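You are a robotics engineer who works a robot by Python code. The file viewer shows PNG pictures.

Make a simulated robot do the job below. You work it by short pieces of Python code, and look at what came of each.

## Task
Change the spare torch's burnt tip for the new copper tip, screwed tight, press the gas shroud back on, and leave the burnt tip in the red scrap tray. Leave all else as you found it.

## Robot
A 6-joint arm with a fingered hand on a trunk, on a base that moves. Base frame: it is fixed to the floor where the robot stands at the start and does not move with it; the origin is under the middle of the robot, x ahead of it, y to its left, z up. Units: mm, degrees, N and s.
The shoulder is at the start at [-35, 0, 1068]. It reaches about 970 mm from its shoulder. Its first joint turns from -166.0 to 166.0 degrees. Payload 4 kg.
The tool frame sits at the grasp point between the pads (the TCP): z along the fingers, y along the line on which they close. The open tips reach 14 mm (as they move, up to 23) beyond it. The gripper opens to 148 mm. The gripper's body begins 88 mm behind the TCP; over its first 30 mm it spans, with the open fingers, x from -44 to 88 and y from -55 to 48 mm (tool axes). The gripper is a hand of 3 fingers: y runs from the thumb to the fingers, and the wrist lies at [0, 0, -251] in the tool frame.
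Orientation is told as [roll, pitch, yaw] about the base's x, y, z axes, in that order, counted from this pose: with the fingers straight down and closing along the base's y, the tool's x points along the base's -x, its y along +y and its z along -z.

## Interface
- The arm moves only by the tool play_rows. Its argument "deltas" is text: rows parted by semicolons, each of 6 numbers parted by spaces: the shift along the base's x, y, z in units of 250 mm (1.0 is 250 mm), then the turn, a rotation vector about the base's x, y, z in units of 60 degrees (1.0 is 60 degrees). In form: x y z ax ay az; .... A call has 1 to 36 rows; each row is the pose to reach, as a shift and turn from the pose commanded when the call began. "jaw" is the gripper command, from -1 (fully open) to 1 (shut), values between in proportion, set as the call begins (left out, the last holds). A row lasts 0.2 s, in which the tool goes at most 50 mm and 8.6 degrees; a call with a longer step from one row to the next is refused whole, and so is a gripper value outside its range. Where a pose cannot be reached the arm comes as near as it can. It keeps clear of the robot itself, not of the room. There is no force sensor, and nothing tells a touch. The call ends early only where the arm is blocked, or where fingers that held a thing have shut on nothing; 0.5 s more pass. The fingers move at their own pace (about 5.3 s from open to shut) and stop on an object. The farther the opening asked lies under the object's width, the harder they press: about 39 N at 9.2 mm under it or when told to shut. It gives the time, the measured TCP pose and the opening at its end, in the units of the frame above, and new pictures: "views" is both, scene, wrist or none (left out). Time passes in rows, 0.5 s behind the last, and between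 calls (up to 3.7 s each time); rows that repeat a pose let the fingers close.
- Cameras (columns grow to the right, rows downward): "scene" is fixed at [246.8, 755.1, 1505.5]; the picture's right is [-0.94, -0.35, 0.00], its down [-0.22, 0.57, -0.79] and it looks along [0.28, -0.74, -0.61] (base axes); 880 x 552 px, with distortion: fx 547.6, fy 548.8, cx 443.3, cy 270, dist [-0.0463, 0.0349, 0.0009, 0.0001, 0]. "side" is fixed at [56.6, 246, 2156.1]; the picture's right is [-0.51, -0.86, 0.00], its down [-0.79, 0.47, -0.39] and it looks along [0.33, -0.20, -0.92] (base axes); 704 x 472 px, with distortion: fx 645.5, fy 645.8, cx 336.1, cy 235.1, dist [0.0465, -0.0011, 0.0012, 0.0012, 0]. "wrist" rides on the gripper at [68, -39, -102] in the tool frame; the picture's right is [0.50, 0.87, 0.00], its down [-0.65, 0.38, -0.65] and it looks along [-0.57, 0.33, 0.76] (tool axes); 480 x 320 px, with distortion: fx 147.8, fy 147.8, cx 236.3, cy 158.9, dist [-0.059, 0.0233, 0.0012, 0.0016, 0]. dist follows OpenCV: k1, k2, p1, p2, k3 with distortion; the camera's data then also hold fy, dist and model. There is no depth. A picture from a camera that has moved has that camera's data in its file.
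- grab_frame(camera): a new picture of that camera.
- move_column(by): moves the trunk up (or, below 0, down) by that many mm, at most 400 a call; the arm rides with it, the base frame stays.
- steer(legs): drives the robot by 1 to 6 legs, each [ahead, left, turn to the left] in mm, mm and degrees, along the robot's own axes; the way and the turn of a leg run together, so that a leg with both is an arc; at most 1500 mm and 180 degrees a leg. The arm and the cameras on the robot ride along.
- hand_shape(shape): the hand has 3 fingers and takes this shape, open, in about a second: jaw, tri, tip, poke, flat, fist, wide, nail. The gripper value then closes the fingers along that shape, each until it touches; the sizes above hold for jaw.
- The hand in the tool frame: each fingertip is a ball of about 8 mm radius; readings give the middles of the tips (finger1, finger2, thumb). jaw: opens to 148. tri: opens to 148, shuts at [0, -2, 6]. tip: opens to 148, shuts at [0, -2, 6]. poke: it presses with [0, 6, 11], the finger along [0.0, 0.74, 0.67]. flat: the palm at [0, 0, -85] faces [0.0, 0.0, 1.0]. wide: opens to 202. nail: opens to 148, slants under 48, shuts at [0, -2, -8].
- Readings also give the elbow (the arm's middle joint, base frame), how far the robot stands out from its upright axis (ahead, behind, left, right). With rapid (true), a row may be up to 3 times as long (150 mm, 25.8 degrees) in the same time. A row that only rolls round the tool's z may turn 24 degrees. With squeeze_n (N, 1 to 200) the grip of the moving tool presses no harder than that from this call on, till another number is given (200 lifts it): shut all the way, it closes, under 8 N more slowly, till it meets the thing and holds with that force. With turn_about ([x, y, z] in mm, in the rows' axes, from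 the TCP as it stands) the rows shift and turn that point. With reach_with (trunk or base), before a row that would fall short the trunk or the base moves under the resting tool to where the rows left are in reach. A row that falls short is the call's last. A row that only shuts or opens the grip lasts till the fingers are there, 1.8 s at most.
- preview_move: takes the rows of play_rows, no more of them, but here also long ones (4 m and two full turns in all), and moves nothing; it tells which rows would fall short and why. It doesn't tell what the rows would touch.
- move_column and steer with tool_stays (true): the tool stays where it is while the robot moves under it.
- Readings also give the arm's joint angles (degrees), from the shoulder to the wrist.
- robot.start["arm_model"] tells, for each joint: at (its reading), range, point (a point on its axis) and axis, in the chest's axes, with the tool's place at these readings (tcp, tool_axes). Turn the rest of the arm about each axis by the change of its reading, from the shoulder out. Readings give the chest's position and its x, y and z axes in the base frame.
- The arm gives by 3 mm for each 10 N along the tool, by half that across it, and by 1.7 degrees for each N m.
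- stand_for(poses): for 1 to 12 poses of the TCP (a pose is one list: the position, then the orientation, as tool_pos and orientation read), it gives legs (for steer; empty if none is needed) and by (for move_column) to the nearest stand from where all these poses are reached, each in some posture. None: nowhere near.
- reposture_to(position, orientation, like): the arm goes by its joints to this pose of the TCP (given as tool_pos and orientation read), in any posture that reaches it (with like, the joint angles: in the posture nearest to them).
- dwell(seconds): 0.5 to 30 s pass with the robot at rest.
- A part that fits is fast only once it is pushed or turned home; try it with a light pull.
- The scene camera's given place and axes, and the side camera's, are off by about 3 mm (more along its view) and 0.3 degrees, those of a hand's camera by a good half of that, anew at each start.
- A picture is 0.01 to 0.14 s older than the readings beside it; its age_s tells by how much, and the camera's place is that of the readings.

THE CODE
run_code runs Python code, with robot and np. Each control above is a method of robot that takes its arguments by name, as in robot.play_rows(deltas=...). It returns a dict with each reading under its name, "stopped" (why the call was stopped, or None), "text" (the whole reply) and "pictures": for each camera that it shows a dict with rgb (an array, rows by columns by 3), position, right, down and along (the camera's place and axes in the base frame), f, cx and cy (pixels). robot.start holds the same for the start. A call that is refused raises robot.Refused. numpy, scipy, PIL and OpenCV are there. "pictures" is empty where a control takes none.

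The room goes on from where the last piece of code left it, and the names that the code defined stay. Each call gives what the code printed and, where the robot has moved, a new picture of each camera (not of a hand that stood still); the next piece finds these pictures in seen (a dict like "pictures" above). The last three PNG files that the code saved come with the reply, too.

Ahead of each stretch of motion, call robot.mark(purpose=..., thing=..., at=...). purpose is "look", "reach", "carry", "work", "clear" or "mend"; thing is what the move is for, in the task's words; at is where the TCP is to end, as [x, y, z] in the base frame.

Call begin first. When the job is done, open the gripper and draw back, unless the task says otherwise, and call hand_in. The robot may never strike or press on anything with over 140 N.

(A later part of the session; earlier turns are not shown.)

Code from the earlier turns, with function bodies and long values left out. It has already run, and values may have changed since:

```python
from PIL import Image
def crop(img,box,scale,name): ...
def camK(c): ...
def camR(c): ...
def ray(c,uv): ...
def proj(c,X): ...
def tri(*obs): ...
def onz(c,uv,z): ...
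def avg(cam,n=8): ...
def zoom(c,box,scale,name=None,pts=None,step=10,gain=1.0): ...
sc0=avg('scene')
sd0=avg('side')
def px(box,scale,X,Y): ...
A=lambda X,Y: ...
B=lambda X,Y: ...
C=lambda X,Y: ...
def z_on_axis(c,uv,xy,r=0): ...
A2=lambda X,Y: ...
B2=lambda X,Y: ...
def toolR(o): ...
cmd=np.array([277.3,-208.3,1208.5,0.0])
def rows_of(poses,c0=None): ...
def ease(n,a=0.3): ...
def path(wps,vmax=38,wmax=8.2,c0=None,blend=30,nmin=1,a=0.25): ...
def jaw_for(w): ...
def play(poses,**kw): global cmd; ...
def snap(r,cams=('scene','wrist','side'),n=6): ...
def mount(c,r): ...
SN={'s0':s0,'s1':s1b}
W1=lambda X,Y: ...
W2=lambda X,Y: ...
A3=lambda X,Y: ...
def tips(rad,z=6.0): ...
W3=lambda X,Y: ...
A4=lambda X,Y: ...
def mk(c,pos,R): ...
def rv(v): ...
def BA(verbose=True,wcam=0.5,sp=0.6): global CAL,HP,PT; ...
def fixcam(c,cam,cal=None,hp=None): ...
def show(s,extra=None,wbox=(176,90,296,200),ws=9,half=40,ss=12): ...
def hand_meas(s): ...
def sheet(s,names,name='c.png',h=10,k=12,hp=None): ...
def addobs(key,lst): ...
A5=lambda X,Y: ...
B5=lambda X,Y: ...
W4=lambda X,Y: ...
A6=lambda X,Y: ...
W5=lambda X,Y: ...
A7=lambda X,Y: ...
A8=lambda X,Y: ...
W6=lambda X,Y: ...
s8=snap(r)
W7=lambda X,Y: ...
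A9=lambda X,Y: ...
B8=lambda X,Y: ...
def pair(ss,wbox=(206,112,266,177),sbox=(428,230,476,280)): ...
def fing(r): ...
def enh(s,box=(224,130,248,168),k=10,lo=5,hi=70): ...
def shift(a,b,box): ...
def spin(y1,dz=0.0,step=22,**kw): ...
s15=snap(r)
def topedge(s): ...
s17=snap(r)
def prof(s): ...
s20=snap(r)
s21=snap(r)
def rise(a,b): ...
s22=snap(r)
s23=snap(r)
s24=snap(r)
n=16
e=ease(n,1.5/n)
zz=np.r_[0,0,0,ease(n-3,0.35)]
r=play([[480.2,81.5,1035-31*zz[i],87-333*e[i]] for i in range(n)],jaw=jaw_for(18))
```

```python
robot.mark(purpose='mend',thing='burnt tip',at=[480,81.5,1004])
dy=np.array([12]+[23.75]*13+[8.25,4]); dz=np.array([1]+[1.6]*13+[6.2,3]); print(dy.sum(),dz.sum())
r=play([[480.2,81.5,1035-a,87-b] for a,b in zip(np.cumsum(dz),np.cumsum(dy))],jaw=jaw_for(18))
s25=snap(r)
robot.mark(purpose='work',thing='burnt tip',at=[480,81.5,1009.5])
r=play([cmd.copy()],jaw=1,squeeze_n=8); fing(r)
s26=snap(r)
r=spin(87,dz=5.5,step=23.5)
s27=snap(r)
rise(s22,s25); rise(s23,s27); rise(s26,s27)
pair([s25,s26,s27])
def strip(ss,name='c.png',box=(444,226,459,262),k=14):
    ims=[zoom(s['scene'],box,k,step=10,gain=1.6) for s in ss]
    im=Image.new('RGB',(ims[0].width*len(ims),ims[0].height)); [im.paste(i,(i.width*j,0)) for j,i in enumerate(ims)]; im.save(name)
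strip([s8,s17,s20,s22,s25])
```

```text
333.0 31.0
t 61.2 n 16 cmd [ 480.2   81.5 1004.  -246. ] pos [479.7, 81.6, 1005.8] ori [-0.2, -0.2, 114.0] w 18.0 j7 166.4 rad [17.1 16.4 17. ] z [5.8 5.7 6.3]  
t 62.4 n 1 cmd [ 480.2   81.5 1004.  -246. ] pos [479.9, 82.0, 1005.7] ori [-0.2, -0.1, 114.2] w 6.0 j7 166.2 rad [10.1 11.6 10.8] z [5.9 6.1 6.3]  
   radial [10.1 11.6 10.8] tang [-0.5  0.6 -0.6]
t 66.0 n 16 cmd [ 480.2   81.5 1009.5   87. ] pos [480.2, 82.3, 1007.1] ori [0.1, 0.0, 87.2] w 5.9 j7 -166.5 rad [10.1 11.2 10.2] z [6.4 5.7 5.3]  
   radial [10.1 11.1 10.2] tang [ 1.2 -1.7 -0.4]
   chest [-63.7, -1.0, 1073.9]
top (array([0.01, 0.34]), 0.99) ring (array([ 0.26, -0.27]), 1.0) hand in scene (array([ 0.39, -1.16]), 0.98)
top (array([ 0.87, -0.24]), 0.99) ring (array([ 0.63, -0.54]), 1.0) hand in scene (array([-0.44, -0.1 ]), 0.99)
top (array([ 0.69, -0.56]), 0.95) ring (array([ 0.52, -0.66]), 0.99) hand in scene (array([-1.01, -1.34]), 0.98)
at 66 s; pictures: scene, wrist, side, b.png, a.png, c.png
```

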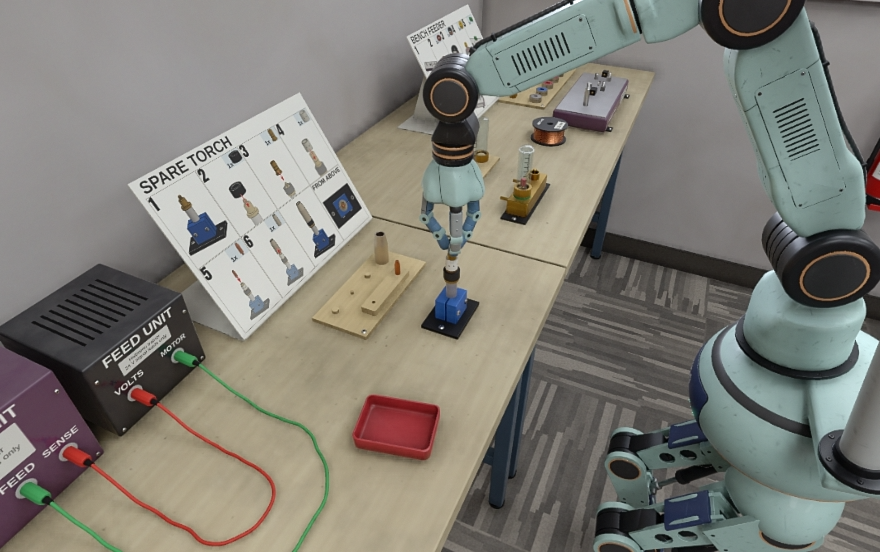

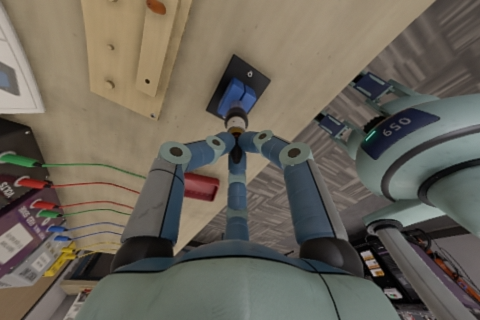

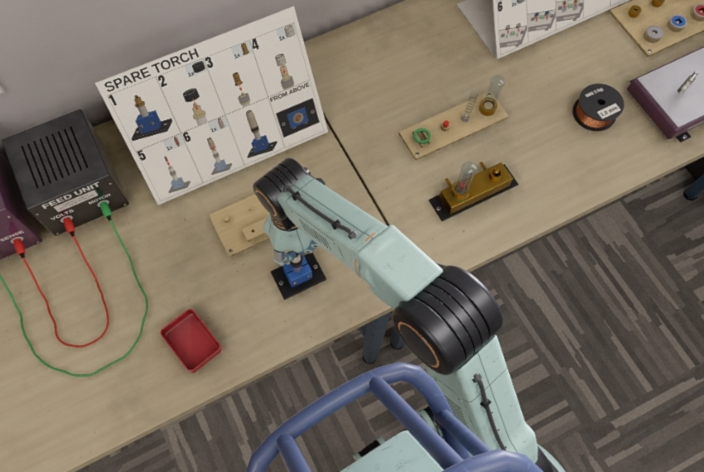

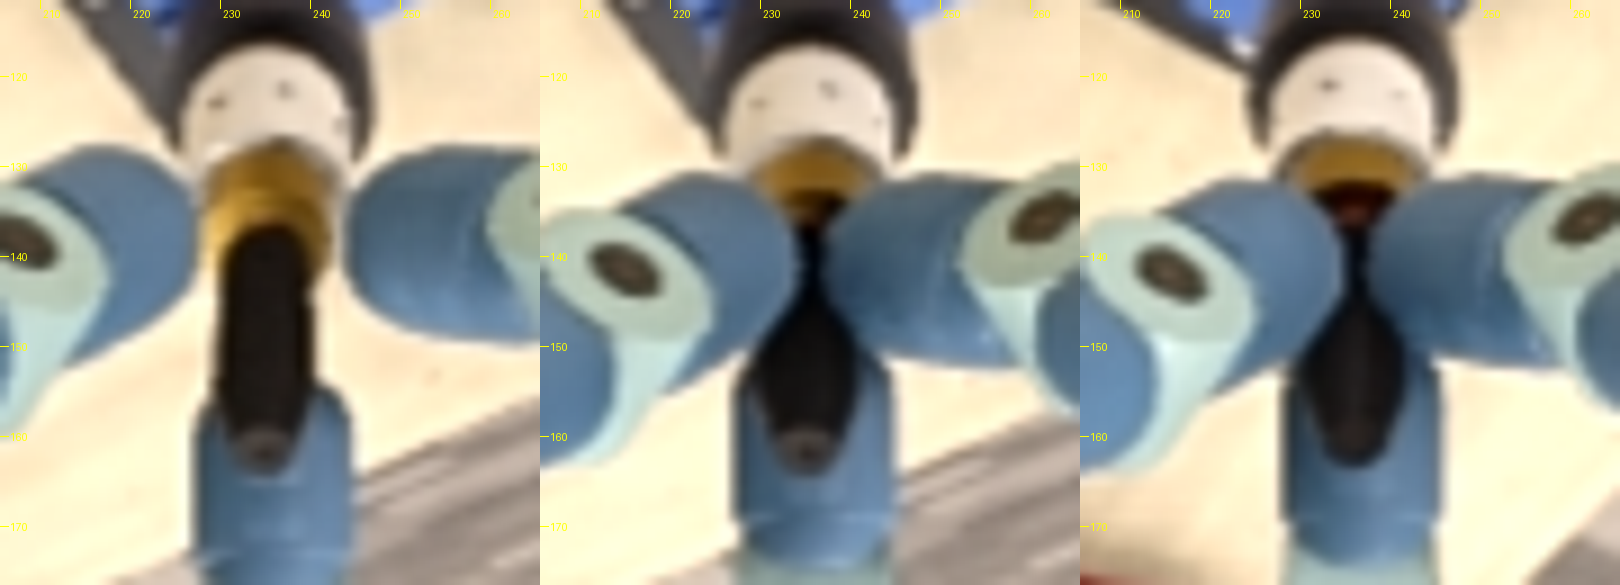

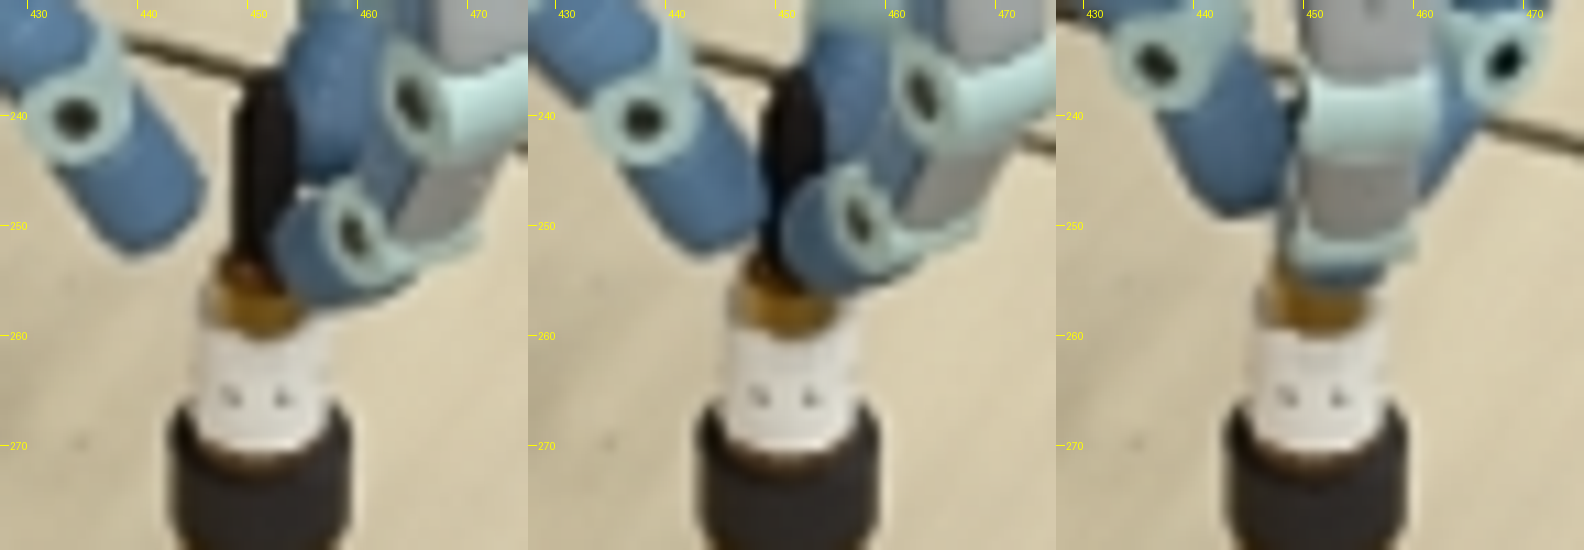

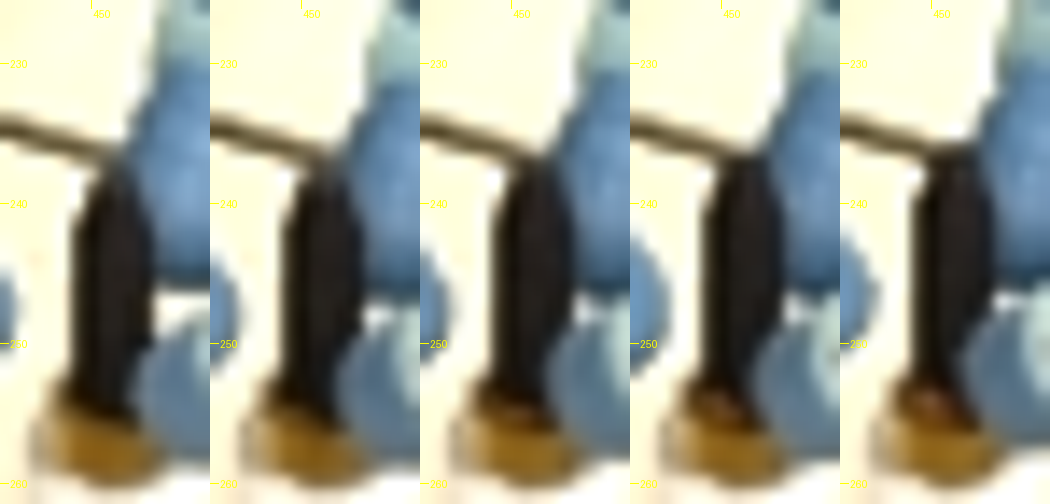

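```python
ST=[(s25,s26,s27)]
def unscrew(z0):
    robot.mark(purpose='work',thing='burnt tip',at=[480,81.5,z0+5.5])
    r=spin(-246,dz=z0-cmd[2],step=23.5,jaw=jaw_for(18)); a=snap(r,('scene','wrist'))
    r=play([cmd.copy()],jaw=1,squeeze_n=8); b=snap(r,('scene','wrist'))
    r=spin(87,dz=5.5,step=23.5); c=snap(r,('scene','wrist'))
    rise(ST[-1][0],a); rise(ST[-1][2],c); rise(b,c); print('cam z',c['wrist']['position'][2]-101.9)
    ST.append((a,b,c)); pair([a,b,c]); strip([s8]+[t[0] for t in ST][-4:])
unscrew(1005.2)
```

```text
t 69.7 n 16 cmd [ 480.2   81.5 1005.2 -246. ] pos [481.6, 83.6, 1007.2] ori [0.1, 0.1, 113.8] w 19.6 j7 166.8 rad [17.1 16.8 16.7] z [6.2 5.9 5.4]  
   radial [17.1 16.8 16.7] tang [0.9 0.5 0.6]
   chest [-64.0, 0.1, 1073.0]
t 70.8 n 1 cmd [ 480.2   81.5 1005.2 -246. ] pos [481.3, 83.2, 1006.8] ori [0.2, 0.0, 114.2] w 7.5 j7 166.6 rad [10.4 11.7 10.5] z [5.5 5.4 5.1]  
t 74.5 n 16 cmd [ 480.2   81.5 1010.7   87. ] pos [478.1, 82.8, 1013.1] ori [-0.1, 0.0, 87.1] w 7.5 j7 -166.5 rad [10.4 10.7 10.5] z [5.5 5.5 5.1]  
   radial [10.3 10.7 10.5] tang [-1.8 -0.7  0.8]
   chest [-63.9, 0.2, 1073.0]
top (array([1.31, 0.46]), 0.96) ring (array([ 0.82, -0.27]), 1.0) hand in scene (array([-1.34, -0.3 ]), 0.99)
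top (array([-0.64,  0.73]), 1.0) ring (array([-0.92, -1.94]), 1.0) hand in scene (array([ 1.28, -3.72]), 0.98)
top (array([-0.17, -0.22]), 0.94) ring (array([-0.44, -2.51]), 0.98) hand in scene (array([ 1.35, -4.67]), 0.97)
cam z 1013.6
at 74 s; pictures: scene, wrist, side, b.png, a.png, c.png
```

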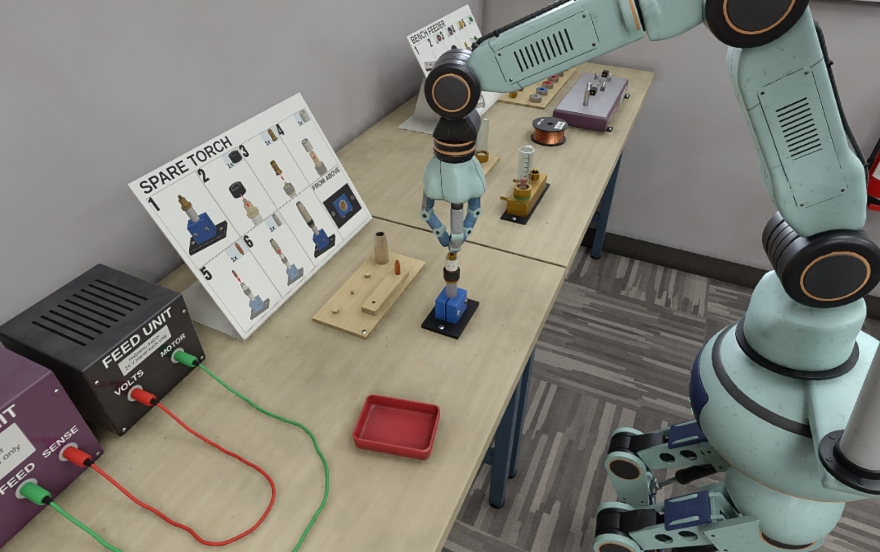

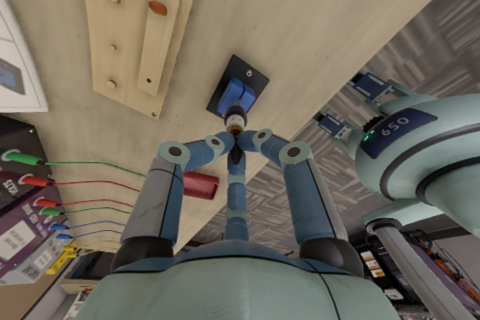

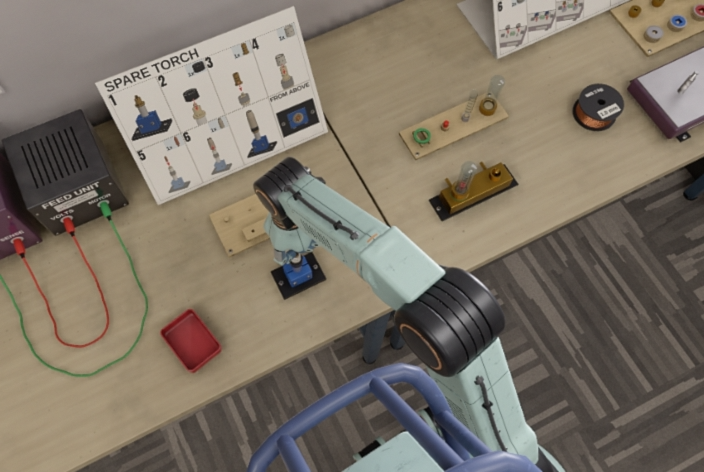

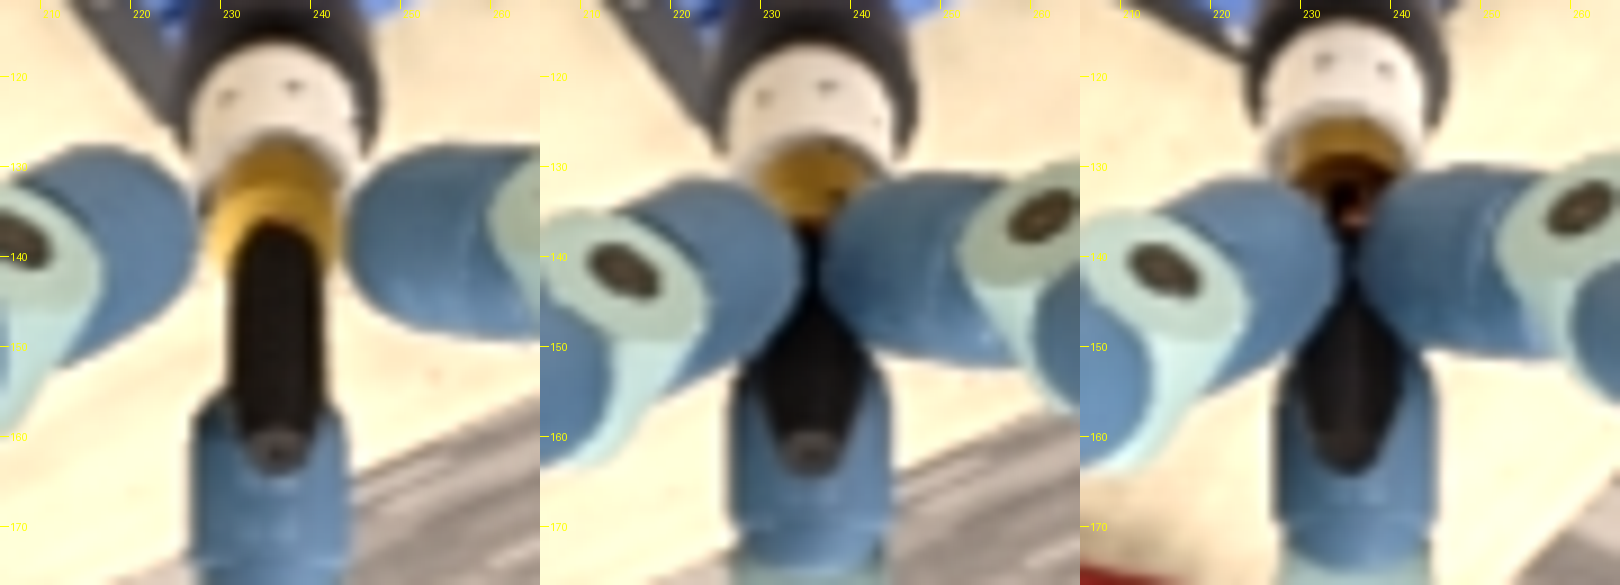

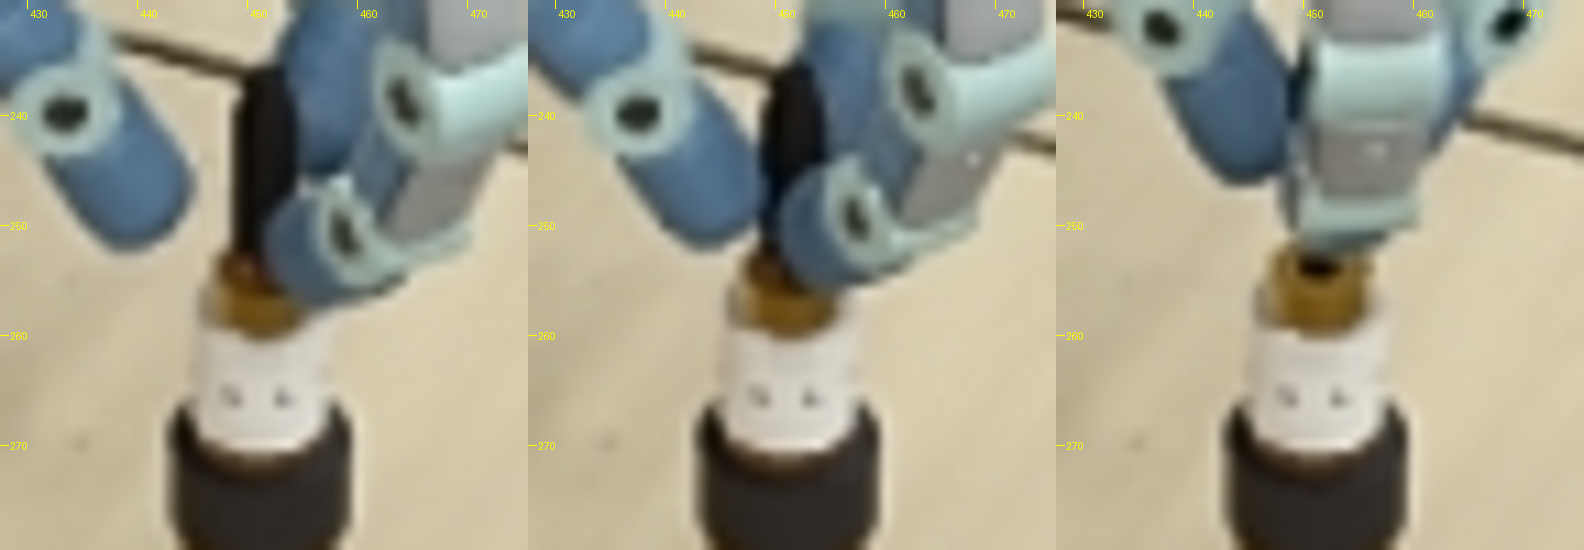

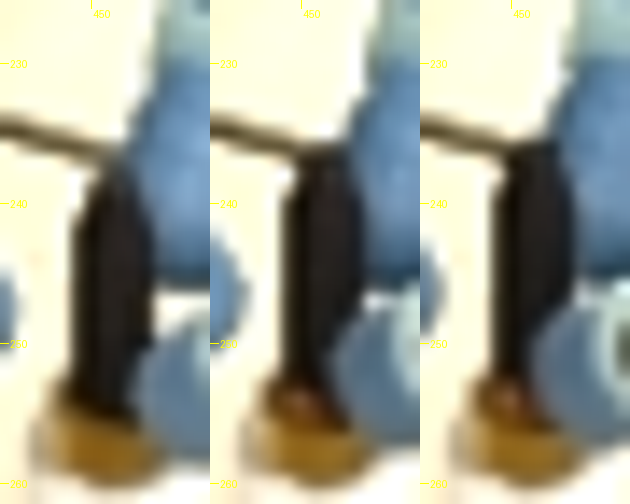

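```python
SC=fixcam(sc0,'scene'); SD=fixcam(sd0,'side')
cs=[tri((SC,A2(*a)),(SD,B2(*b)))[0] for a,b in [((232,125),(322,72)),((788,212),(568,378)),((700,560),(328,572)),((112,455),(85,255))]]
TR=np.mean(cs,0); print(TR, 'floor corner',tri((SC,A2(266,212)),(SD,B2(334,120))))
robot.mark(purpose='carry',thing='burnt tip',at=[float(TR[0]),float(TR[1]),876])
p=[np.array([480.2,81.5,1015,87.])]
p+=path([[480.2,81.5,1050,87],[TR[0],TR[1],960,58],[TR[0],TR[1],875.5,55]],c0=p[-1],blend=28,vmax=42)
print(np.round(p))
r=play(p); fing(r)
s30=snap(r)
show(s30,None,wbox=(166,70,306,200),ws=7,half=50,ss=9)
zoom(s30['scene'],(432,240,472,290),18,'c.png')
```

```text
[466.19214301 336.20045261 876.40545173] floor corner (array([516.22808104, 313.0692943 , 859.06047477]), [0.32, 0.32])
[[ 480.   82. 1015.   87.]
 [ 480.   82. 1025.   87.]
 [ 480.   89. 1044.   86.]
 [ 478.  124. 1035.   82.]
 [ 476.  161. 1022.   78.]
 [ 474.  198. 1009.   74.]
 [ 472.  235.  996.   70.]
 [ 470.  272.  983.   65.]
 [ 468.  309.  970.   61.]
 [ 466.  335.  943.   58.]
 [ 466.  336.  908.   56.]
 [ 466.  336.  885.   55.]
 [ 466.  336.  876.   55.]]
t 77.5 n 13 cmd [466.2 336.2 875.5  55. ] pos [465.8, 336.5, 876.5] ori [-0.2, 0.1, 55.1] w 7.8 j7 -106.5 rad [10.1 11.  10.5] z [4.3 6.1 5.1]  
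   radial [10.1 11.  10.5] tang [0.1 0.9 0.8]
sbox (348, 378, 448, 478) hand by cam [464.9 337.2 876.4] tips [[8.7, 5.1, 4.3], [-10.0, 4.7, 6.1], [0.8, -10.5, 5.1]]
at 77 s; pictures: scene, wrist, side, a.png, b.png, c.png
```

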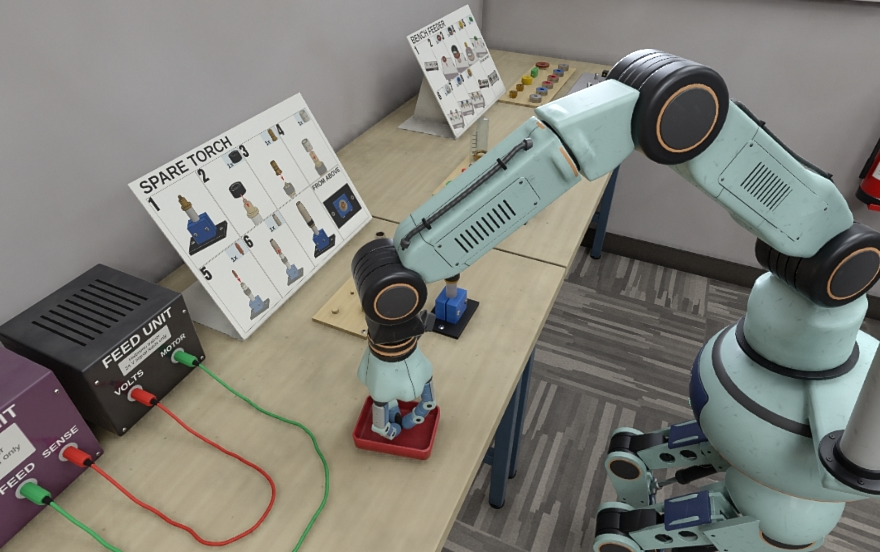

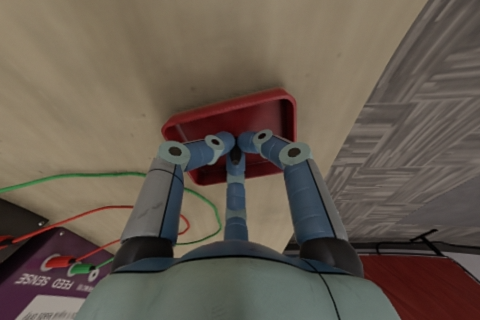

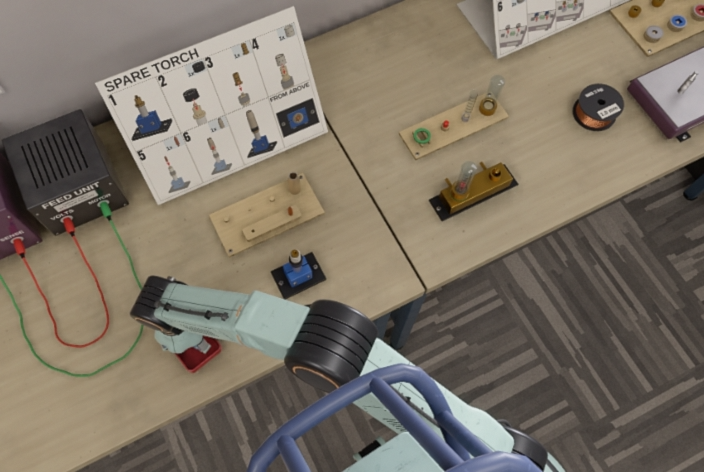

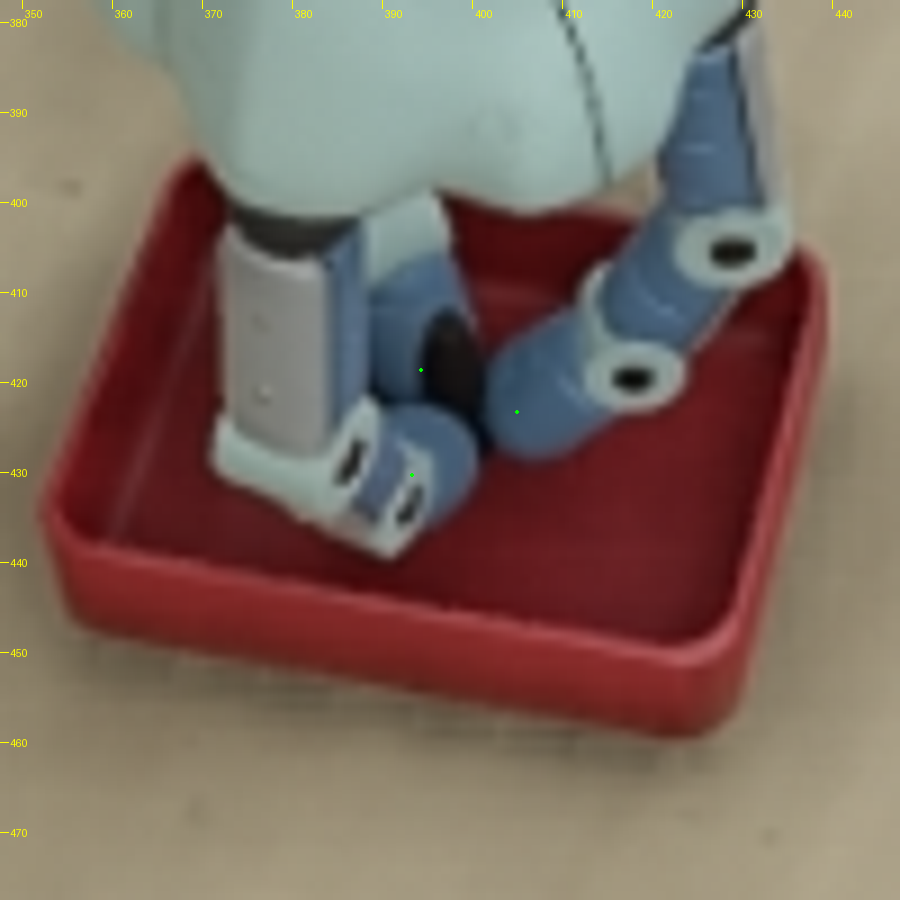

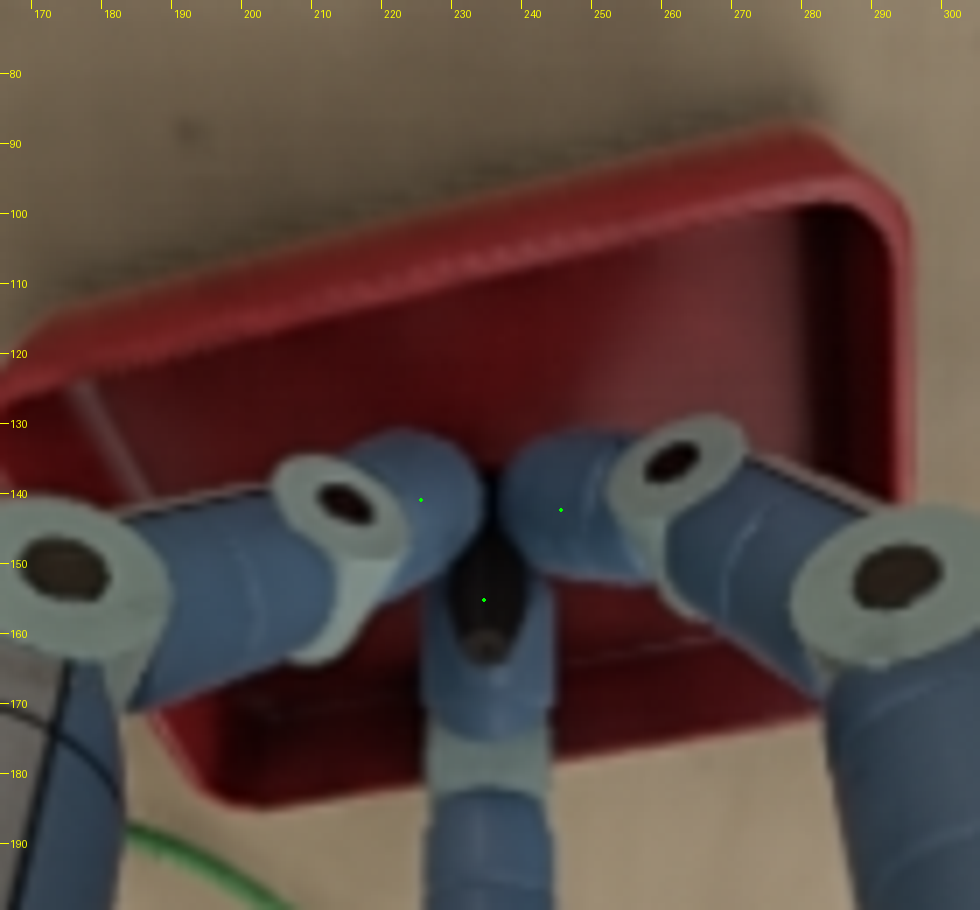

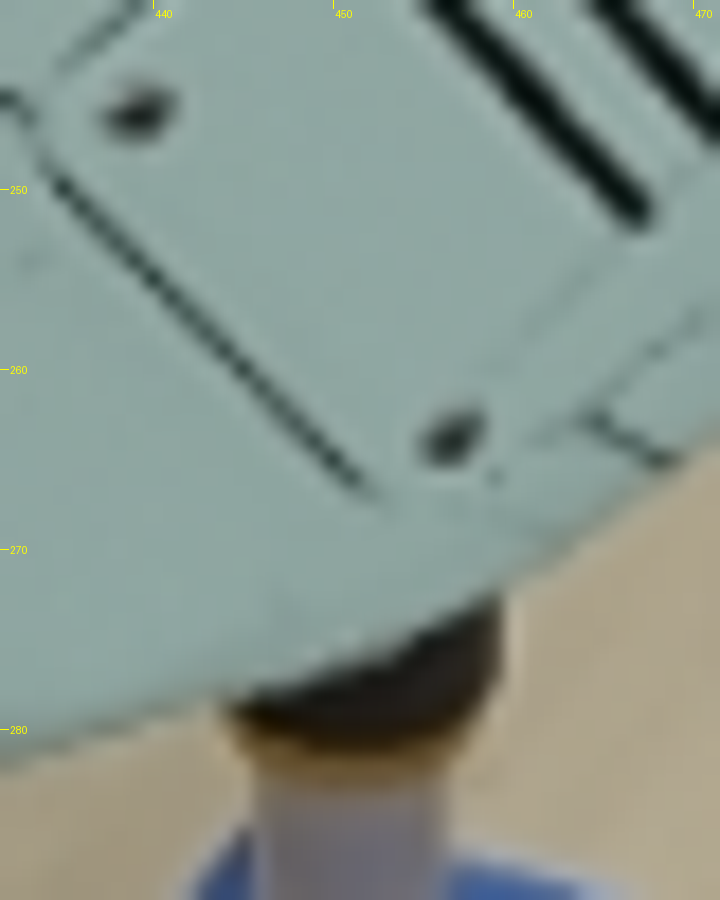

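```python
robot.mark(purpose='clear',thing='burnt tip',at=[float(TR[0]),float(TR[1]),876])
r=play([cmd.copy()],jaw=jaw_for(20))
robot.mark(purpose='reach',thing='new copper tip',at=[605,28,891])
p=path([[TR[0],TR[1],975,53],[605.4,27.4,985,20],[605.4,27.4,890,17]],blend=48,vmax=42)
print(np.round(p))
r=play(p)
s31=snap(r); SN['s31']=s31
show(s31,[PT['tip_top'],PT['tip_base']],wbox=(196,105,276,185),ws=12,half=36,ss=13)
sheet(s31,['pl_c1','pl_c4','peg2','screw_b','hole','tip_top','board_c','screw_b2'])
```

```text
t 78.4 n 1 cmd [466.2 336.2 875.5  55. ] pos [465.9, 336.2, 876.5] ori [-0.1, 0.1, 55.1] w 20.5 j7 -106.5 rad [17.4 19.  18.1] z [6.7 5.7 4.9]  
[[466. 336. 884.  55.]
 [466. 336. 902.  54.]
 [466. 336. 929.  54.]
 [471. 325. 964.  52.]
 [486. 292. 976.  48.]
 [502. 256. 978.  44.]
 [519. 220. 979.  41.]
 [535. 184. 980.  37.]
 [551. 148. 981.  33.]
 [567. 112. 982.  29.]
 [583.  76. 983.  25.]
 [599.  42. 976.  21.]
 [605.  28. 944.  19.]
 [605.  27. 916.  18.]
 [605.  27. 898.  17.]
 [605.  27. 890.  17.]]
t 82.0 n 16 cmd [605.4  27.4 890.   17. ] pos [606.0, 29.3, 893.1] ori [0.0, 0.1, 17.0] w 20.5 j7 -104.2 rad [18.1 18.7 18.1] z [6.3 5.9 4.9]  
sbox (361, 235, 433, 307) hand by cam [605.7  29.3 891.8] tips [[15.7, 9.0, 6.3], [-16.2, 9.4, 5.9], [0.6, -18.1, 4.9]]
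at 82 s; pictures: scene, wrist, side, a.png, b.png, c.png
```

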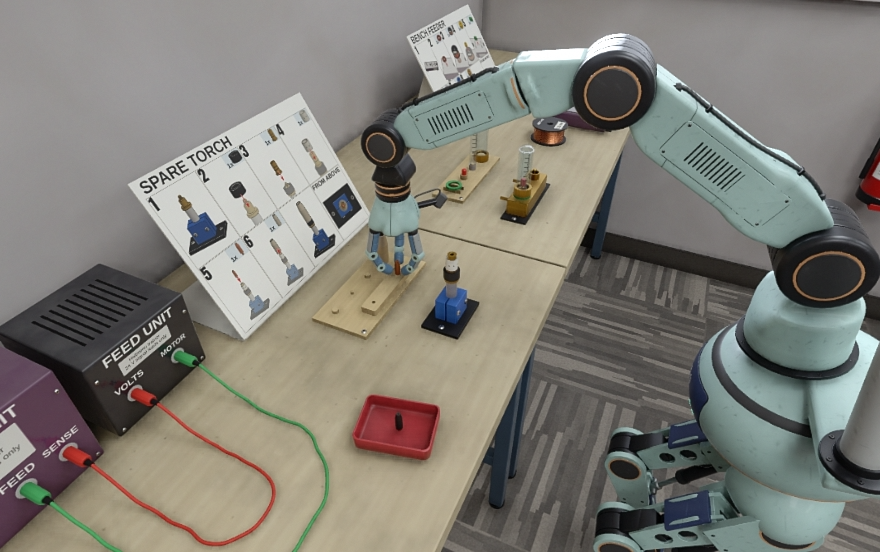

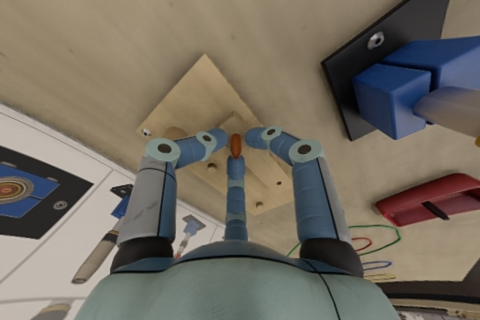

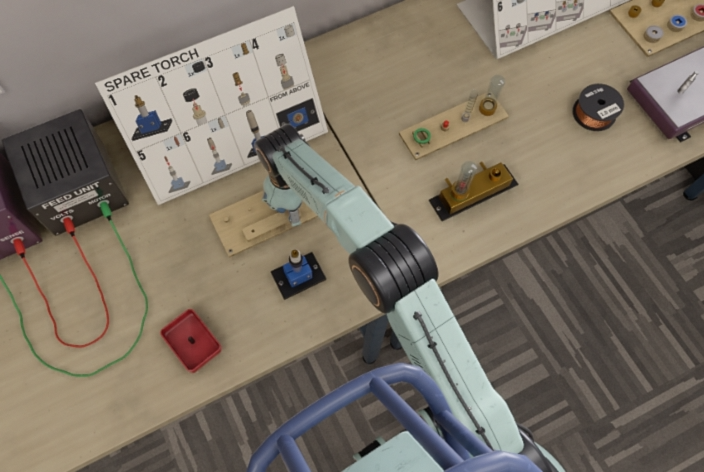

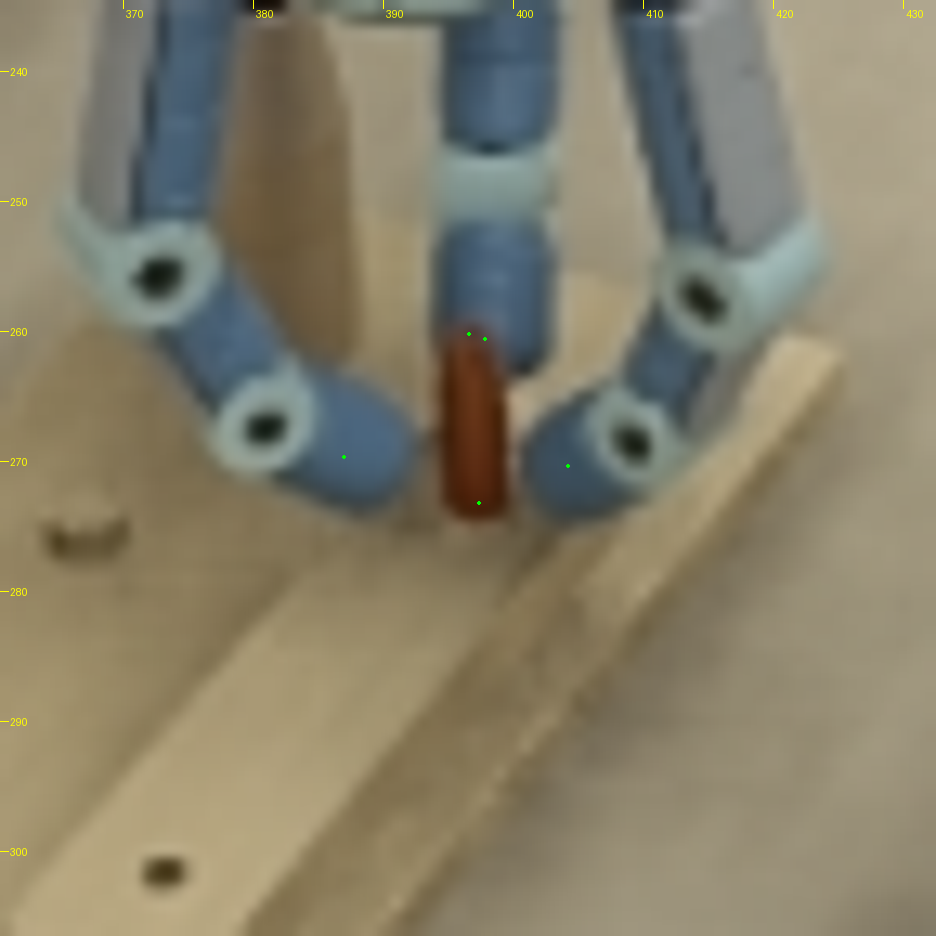

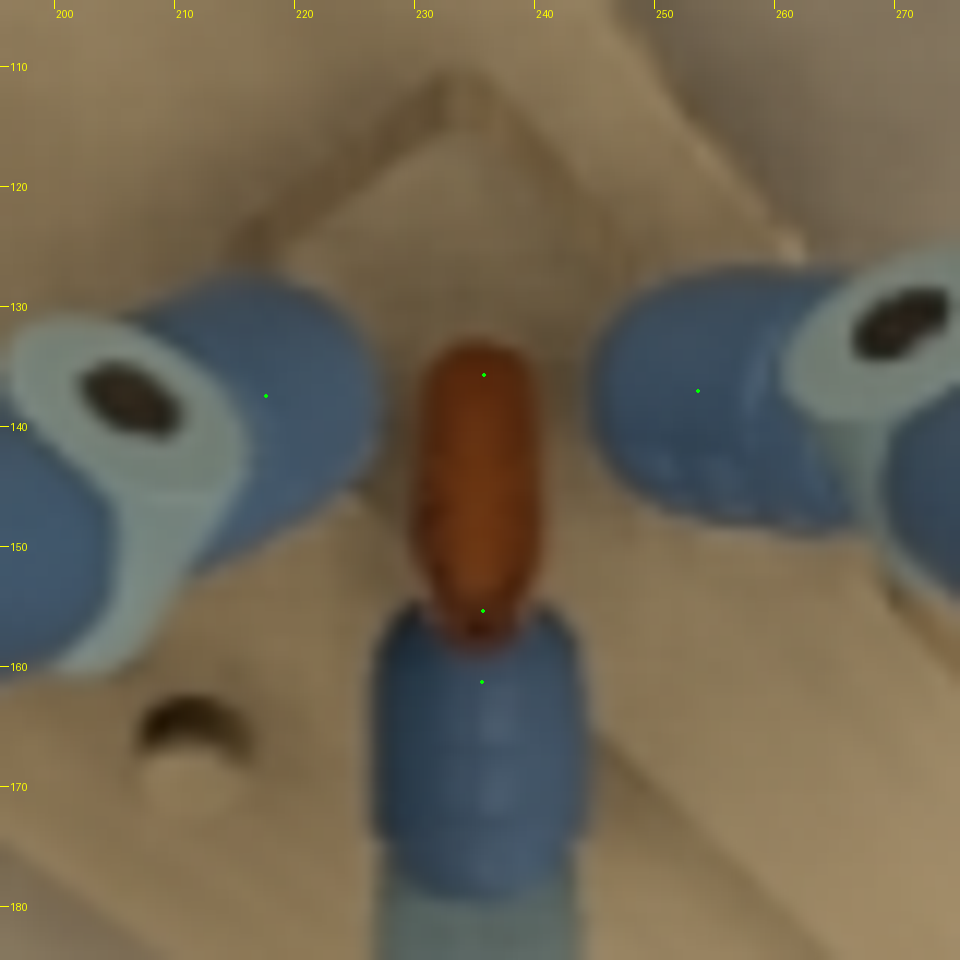

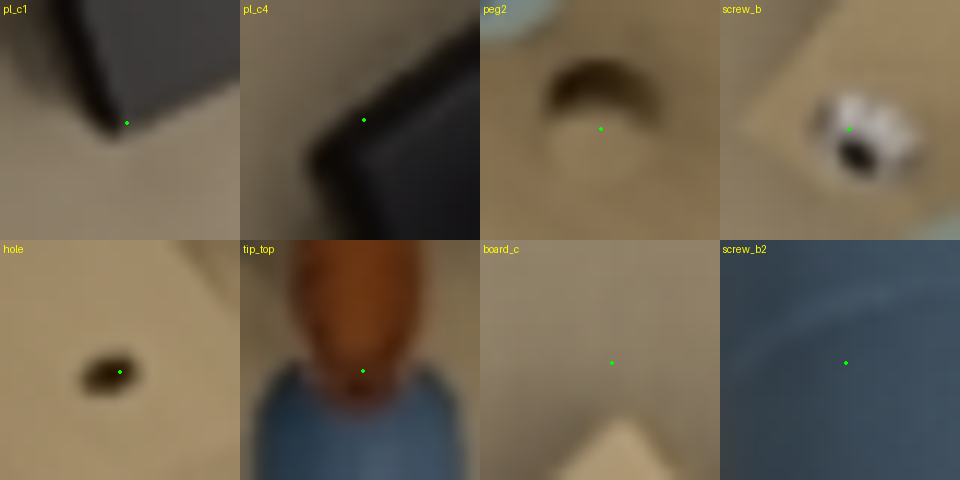

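```python
r=play([cmd.copy()],jaw=1,squeeze_n=8); fing(r)
s32=snap(r,('scene','wrist'))
if 3<r['gripper_width']<10:
    robot.mark(purpose='carry',thing='new copper tip',at=[480,81.5,1018])
    p=[np.array([605.4,27.4,z,17.]) for z in (893,899,909)]
    p+=path([[605.4,27.4,1055,17],[480.2,81.5,1060,19],[480.2,81.5,1017,19]],c0=p[-1],blend=45,vmax=36,a=0.3)
    print(np.round(p))
    r=play(p); fing(r); print(r['chest position'])
    s33=snap(r)
    pair([s32,s33,s15],sbox=(428,220,476,280),wbox=(206,105,266,177))
    strip([s31,s33],box=(436,226,466,266),k=20)
```

```text
t 83.4 n 1 cmd [605.4  27.4 890.   17. ] pos [605.6, 29.4, 893.2] ori [0.0, 0.1, 17.0] w 6.3 j7 -104.2 rad [10.4 10.3 12.2] z [5.1 6.  5.3]  
   radial [10.4 10.3 12.2] tang [-0.7 -0.2  0.2]
[[ 605.   27.  893.   17.]
 [ 605.   27.  899.   17.]
 [ 605.   27.  909.   17.]
 [ 605.   27.  916.   17.]
 [ 605.   27.  933.   17.]
 [ 605.   27.  959.   17.]
 [ 605.   27.  991.   17.]
 [ 604.   28. 1025.   17.]
 [ 587.   35. 1051.   17.]
 [ 557.   48. 1057.   18.]
 [ 527.   61. 1058.   18.]
 [ 497.   74. 1056.   19.]
 [ 480.   81. 1041.   19.]
 [ 480.   82. 1024.   19.]
 [ 480.   82. 1017.   19.]]
t 86.8 n 15 cmd [ 480.2   81.5 1017.    19. ] pos [479.6, 81.4, 1018.6] ori [-0.2, 0.0, 19.0] w 5.8 j7 -98.3 rad [11.4 10.3 11.2] z [6.1 6.  5.9]  
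   radial [11.4 10.3 11.2] tang [-0.2 -0.2  0.1]
[-64.0, 0.1, 1073.0]
at 87 s; pictures: scene, wrist, side, b.png, a.png, c.png
```

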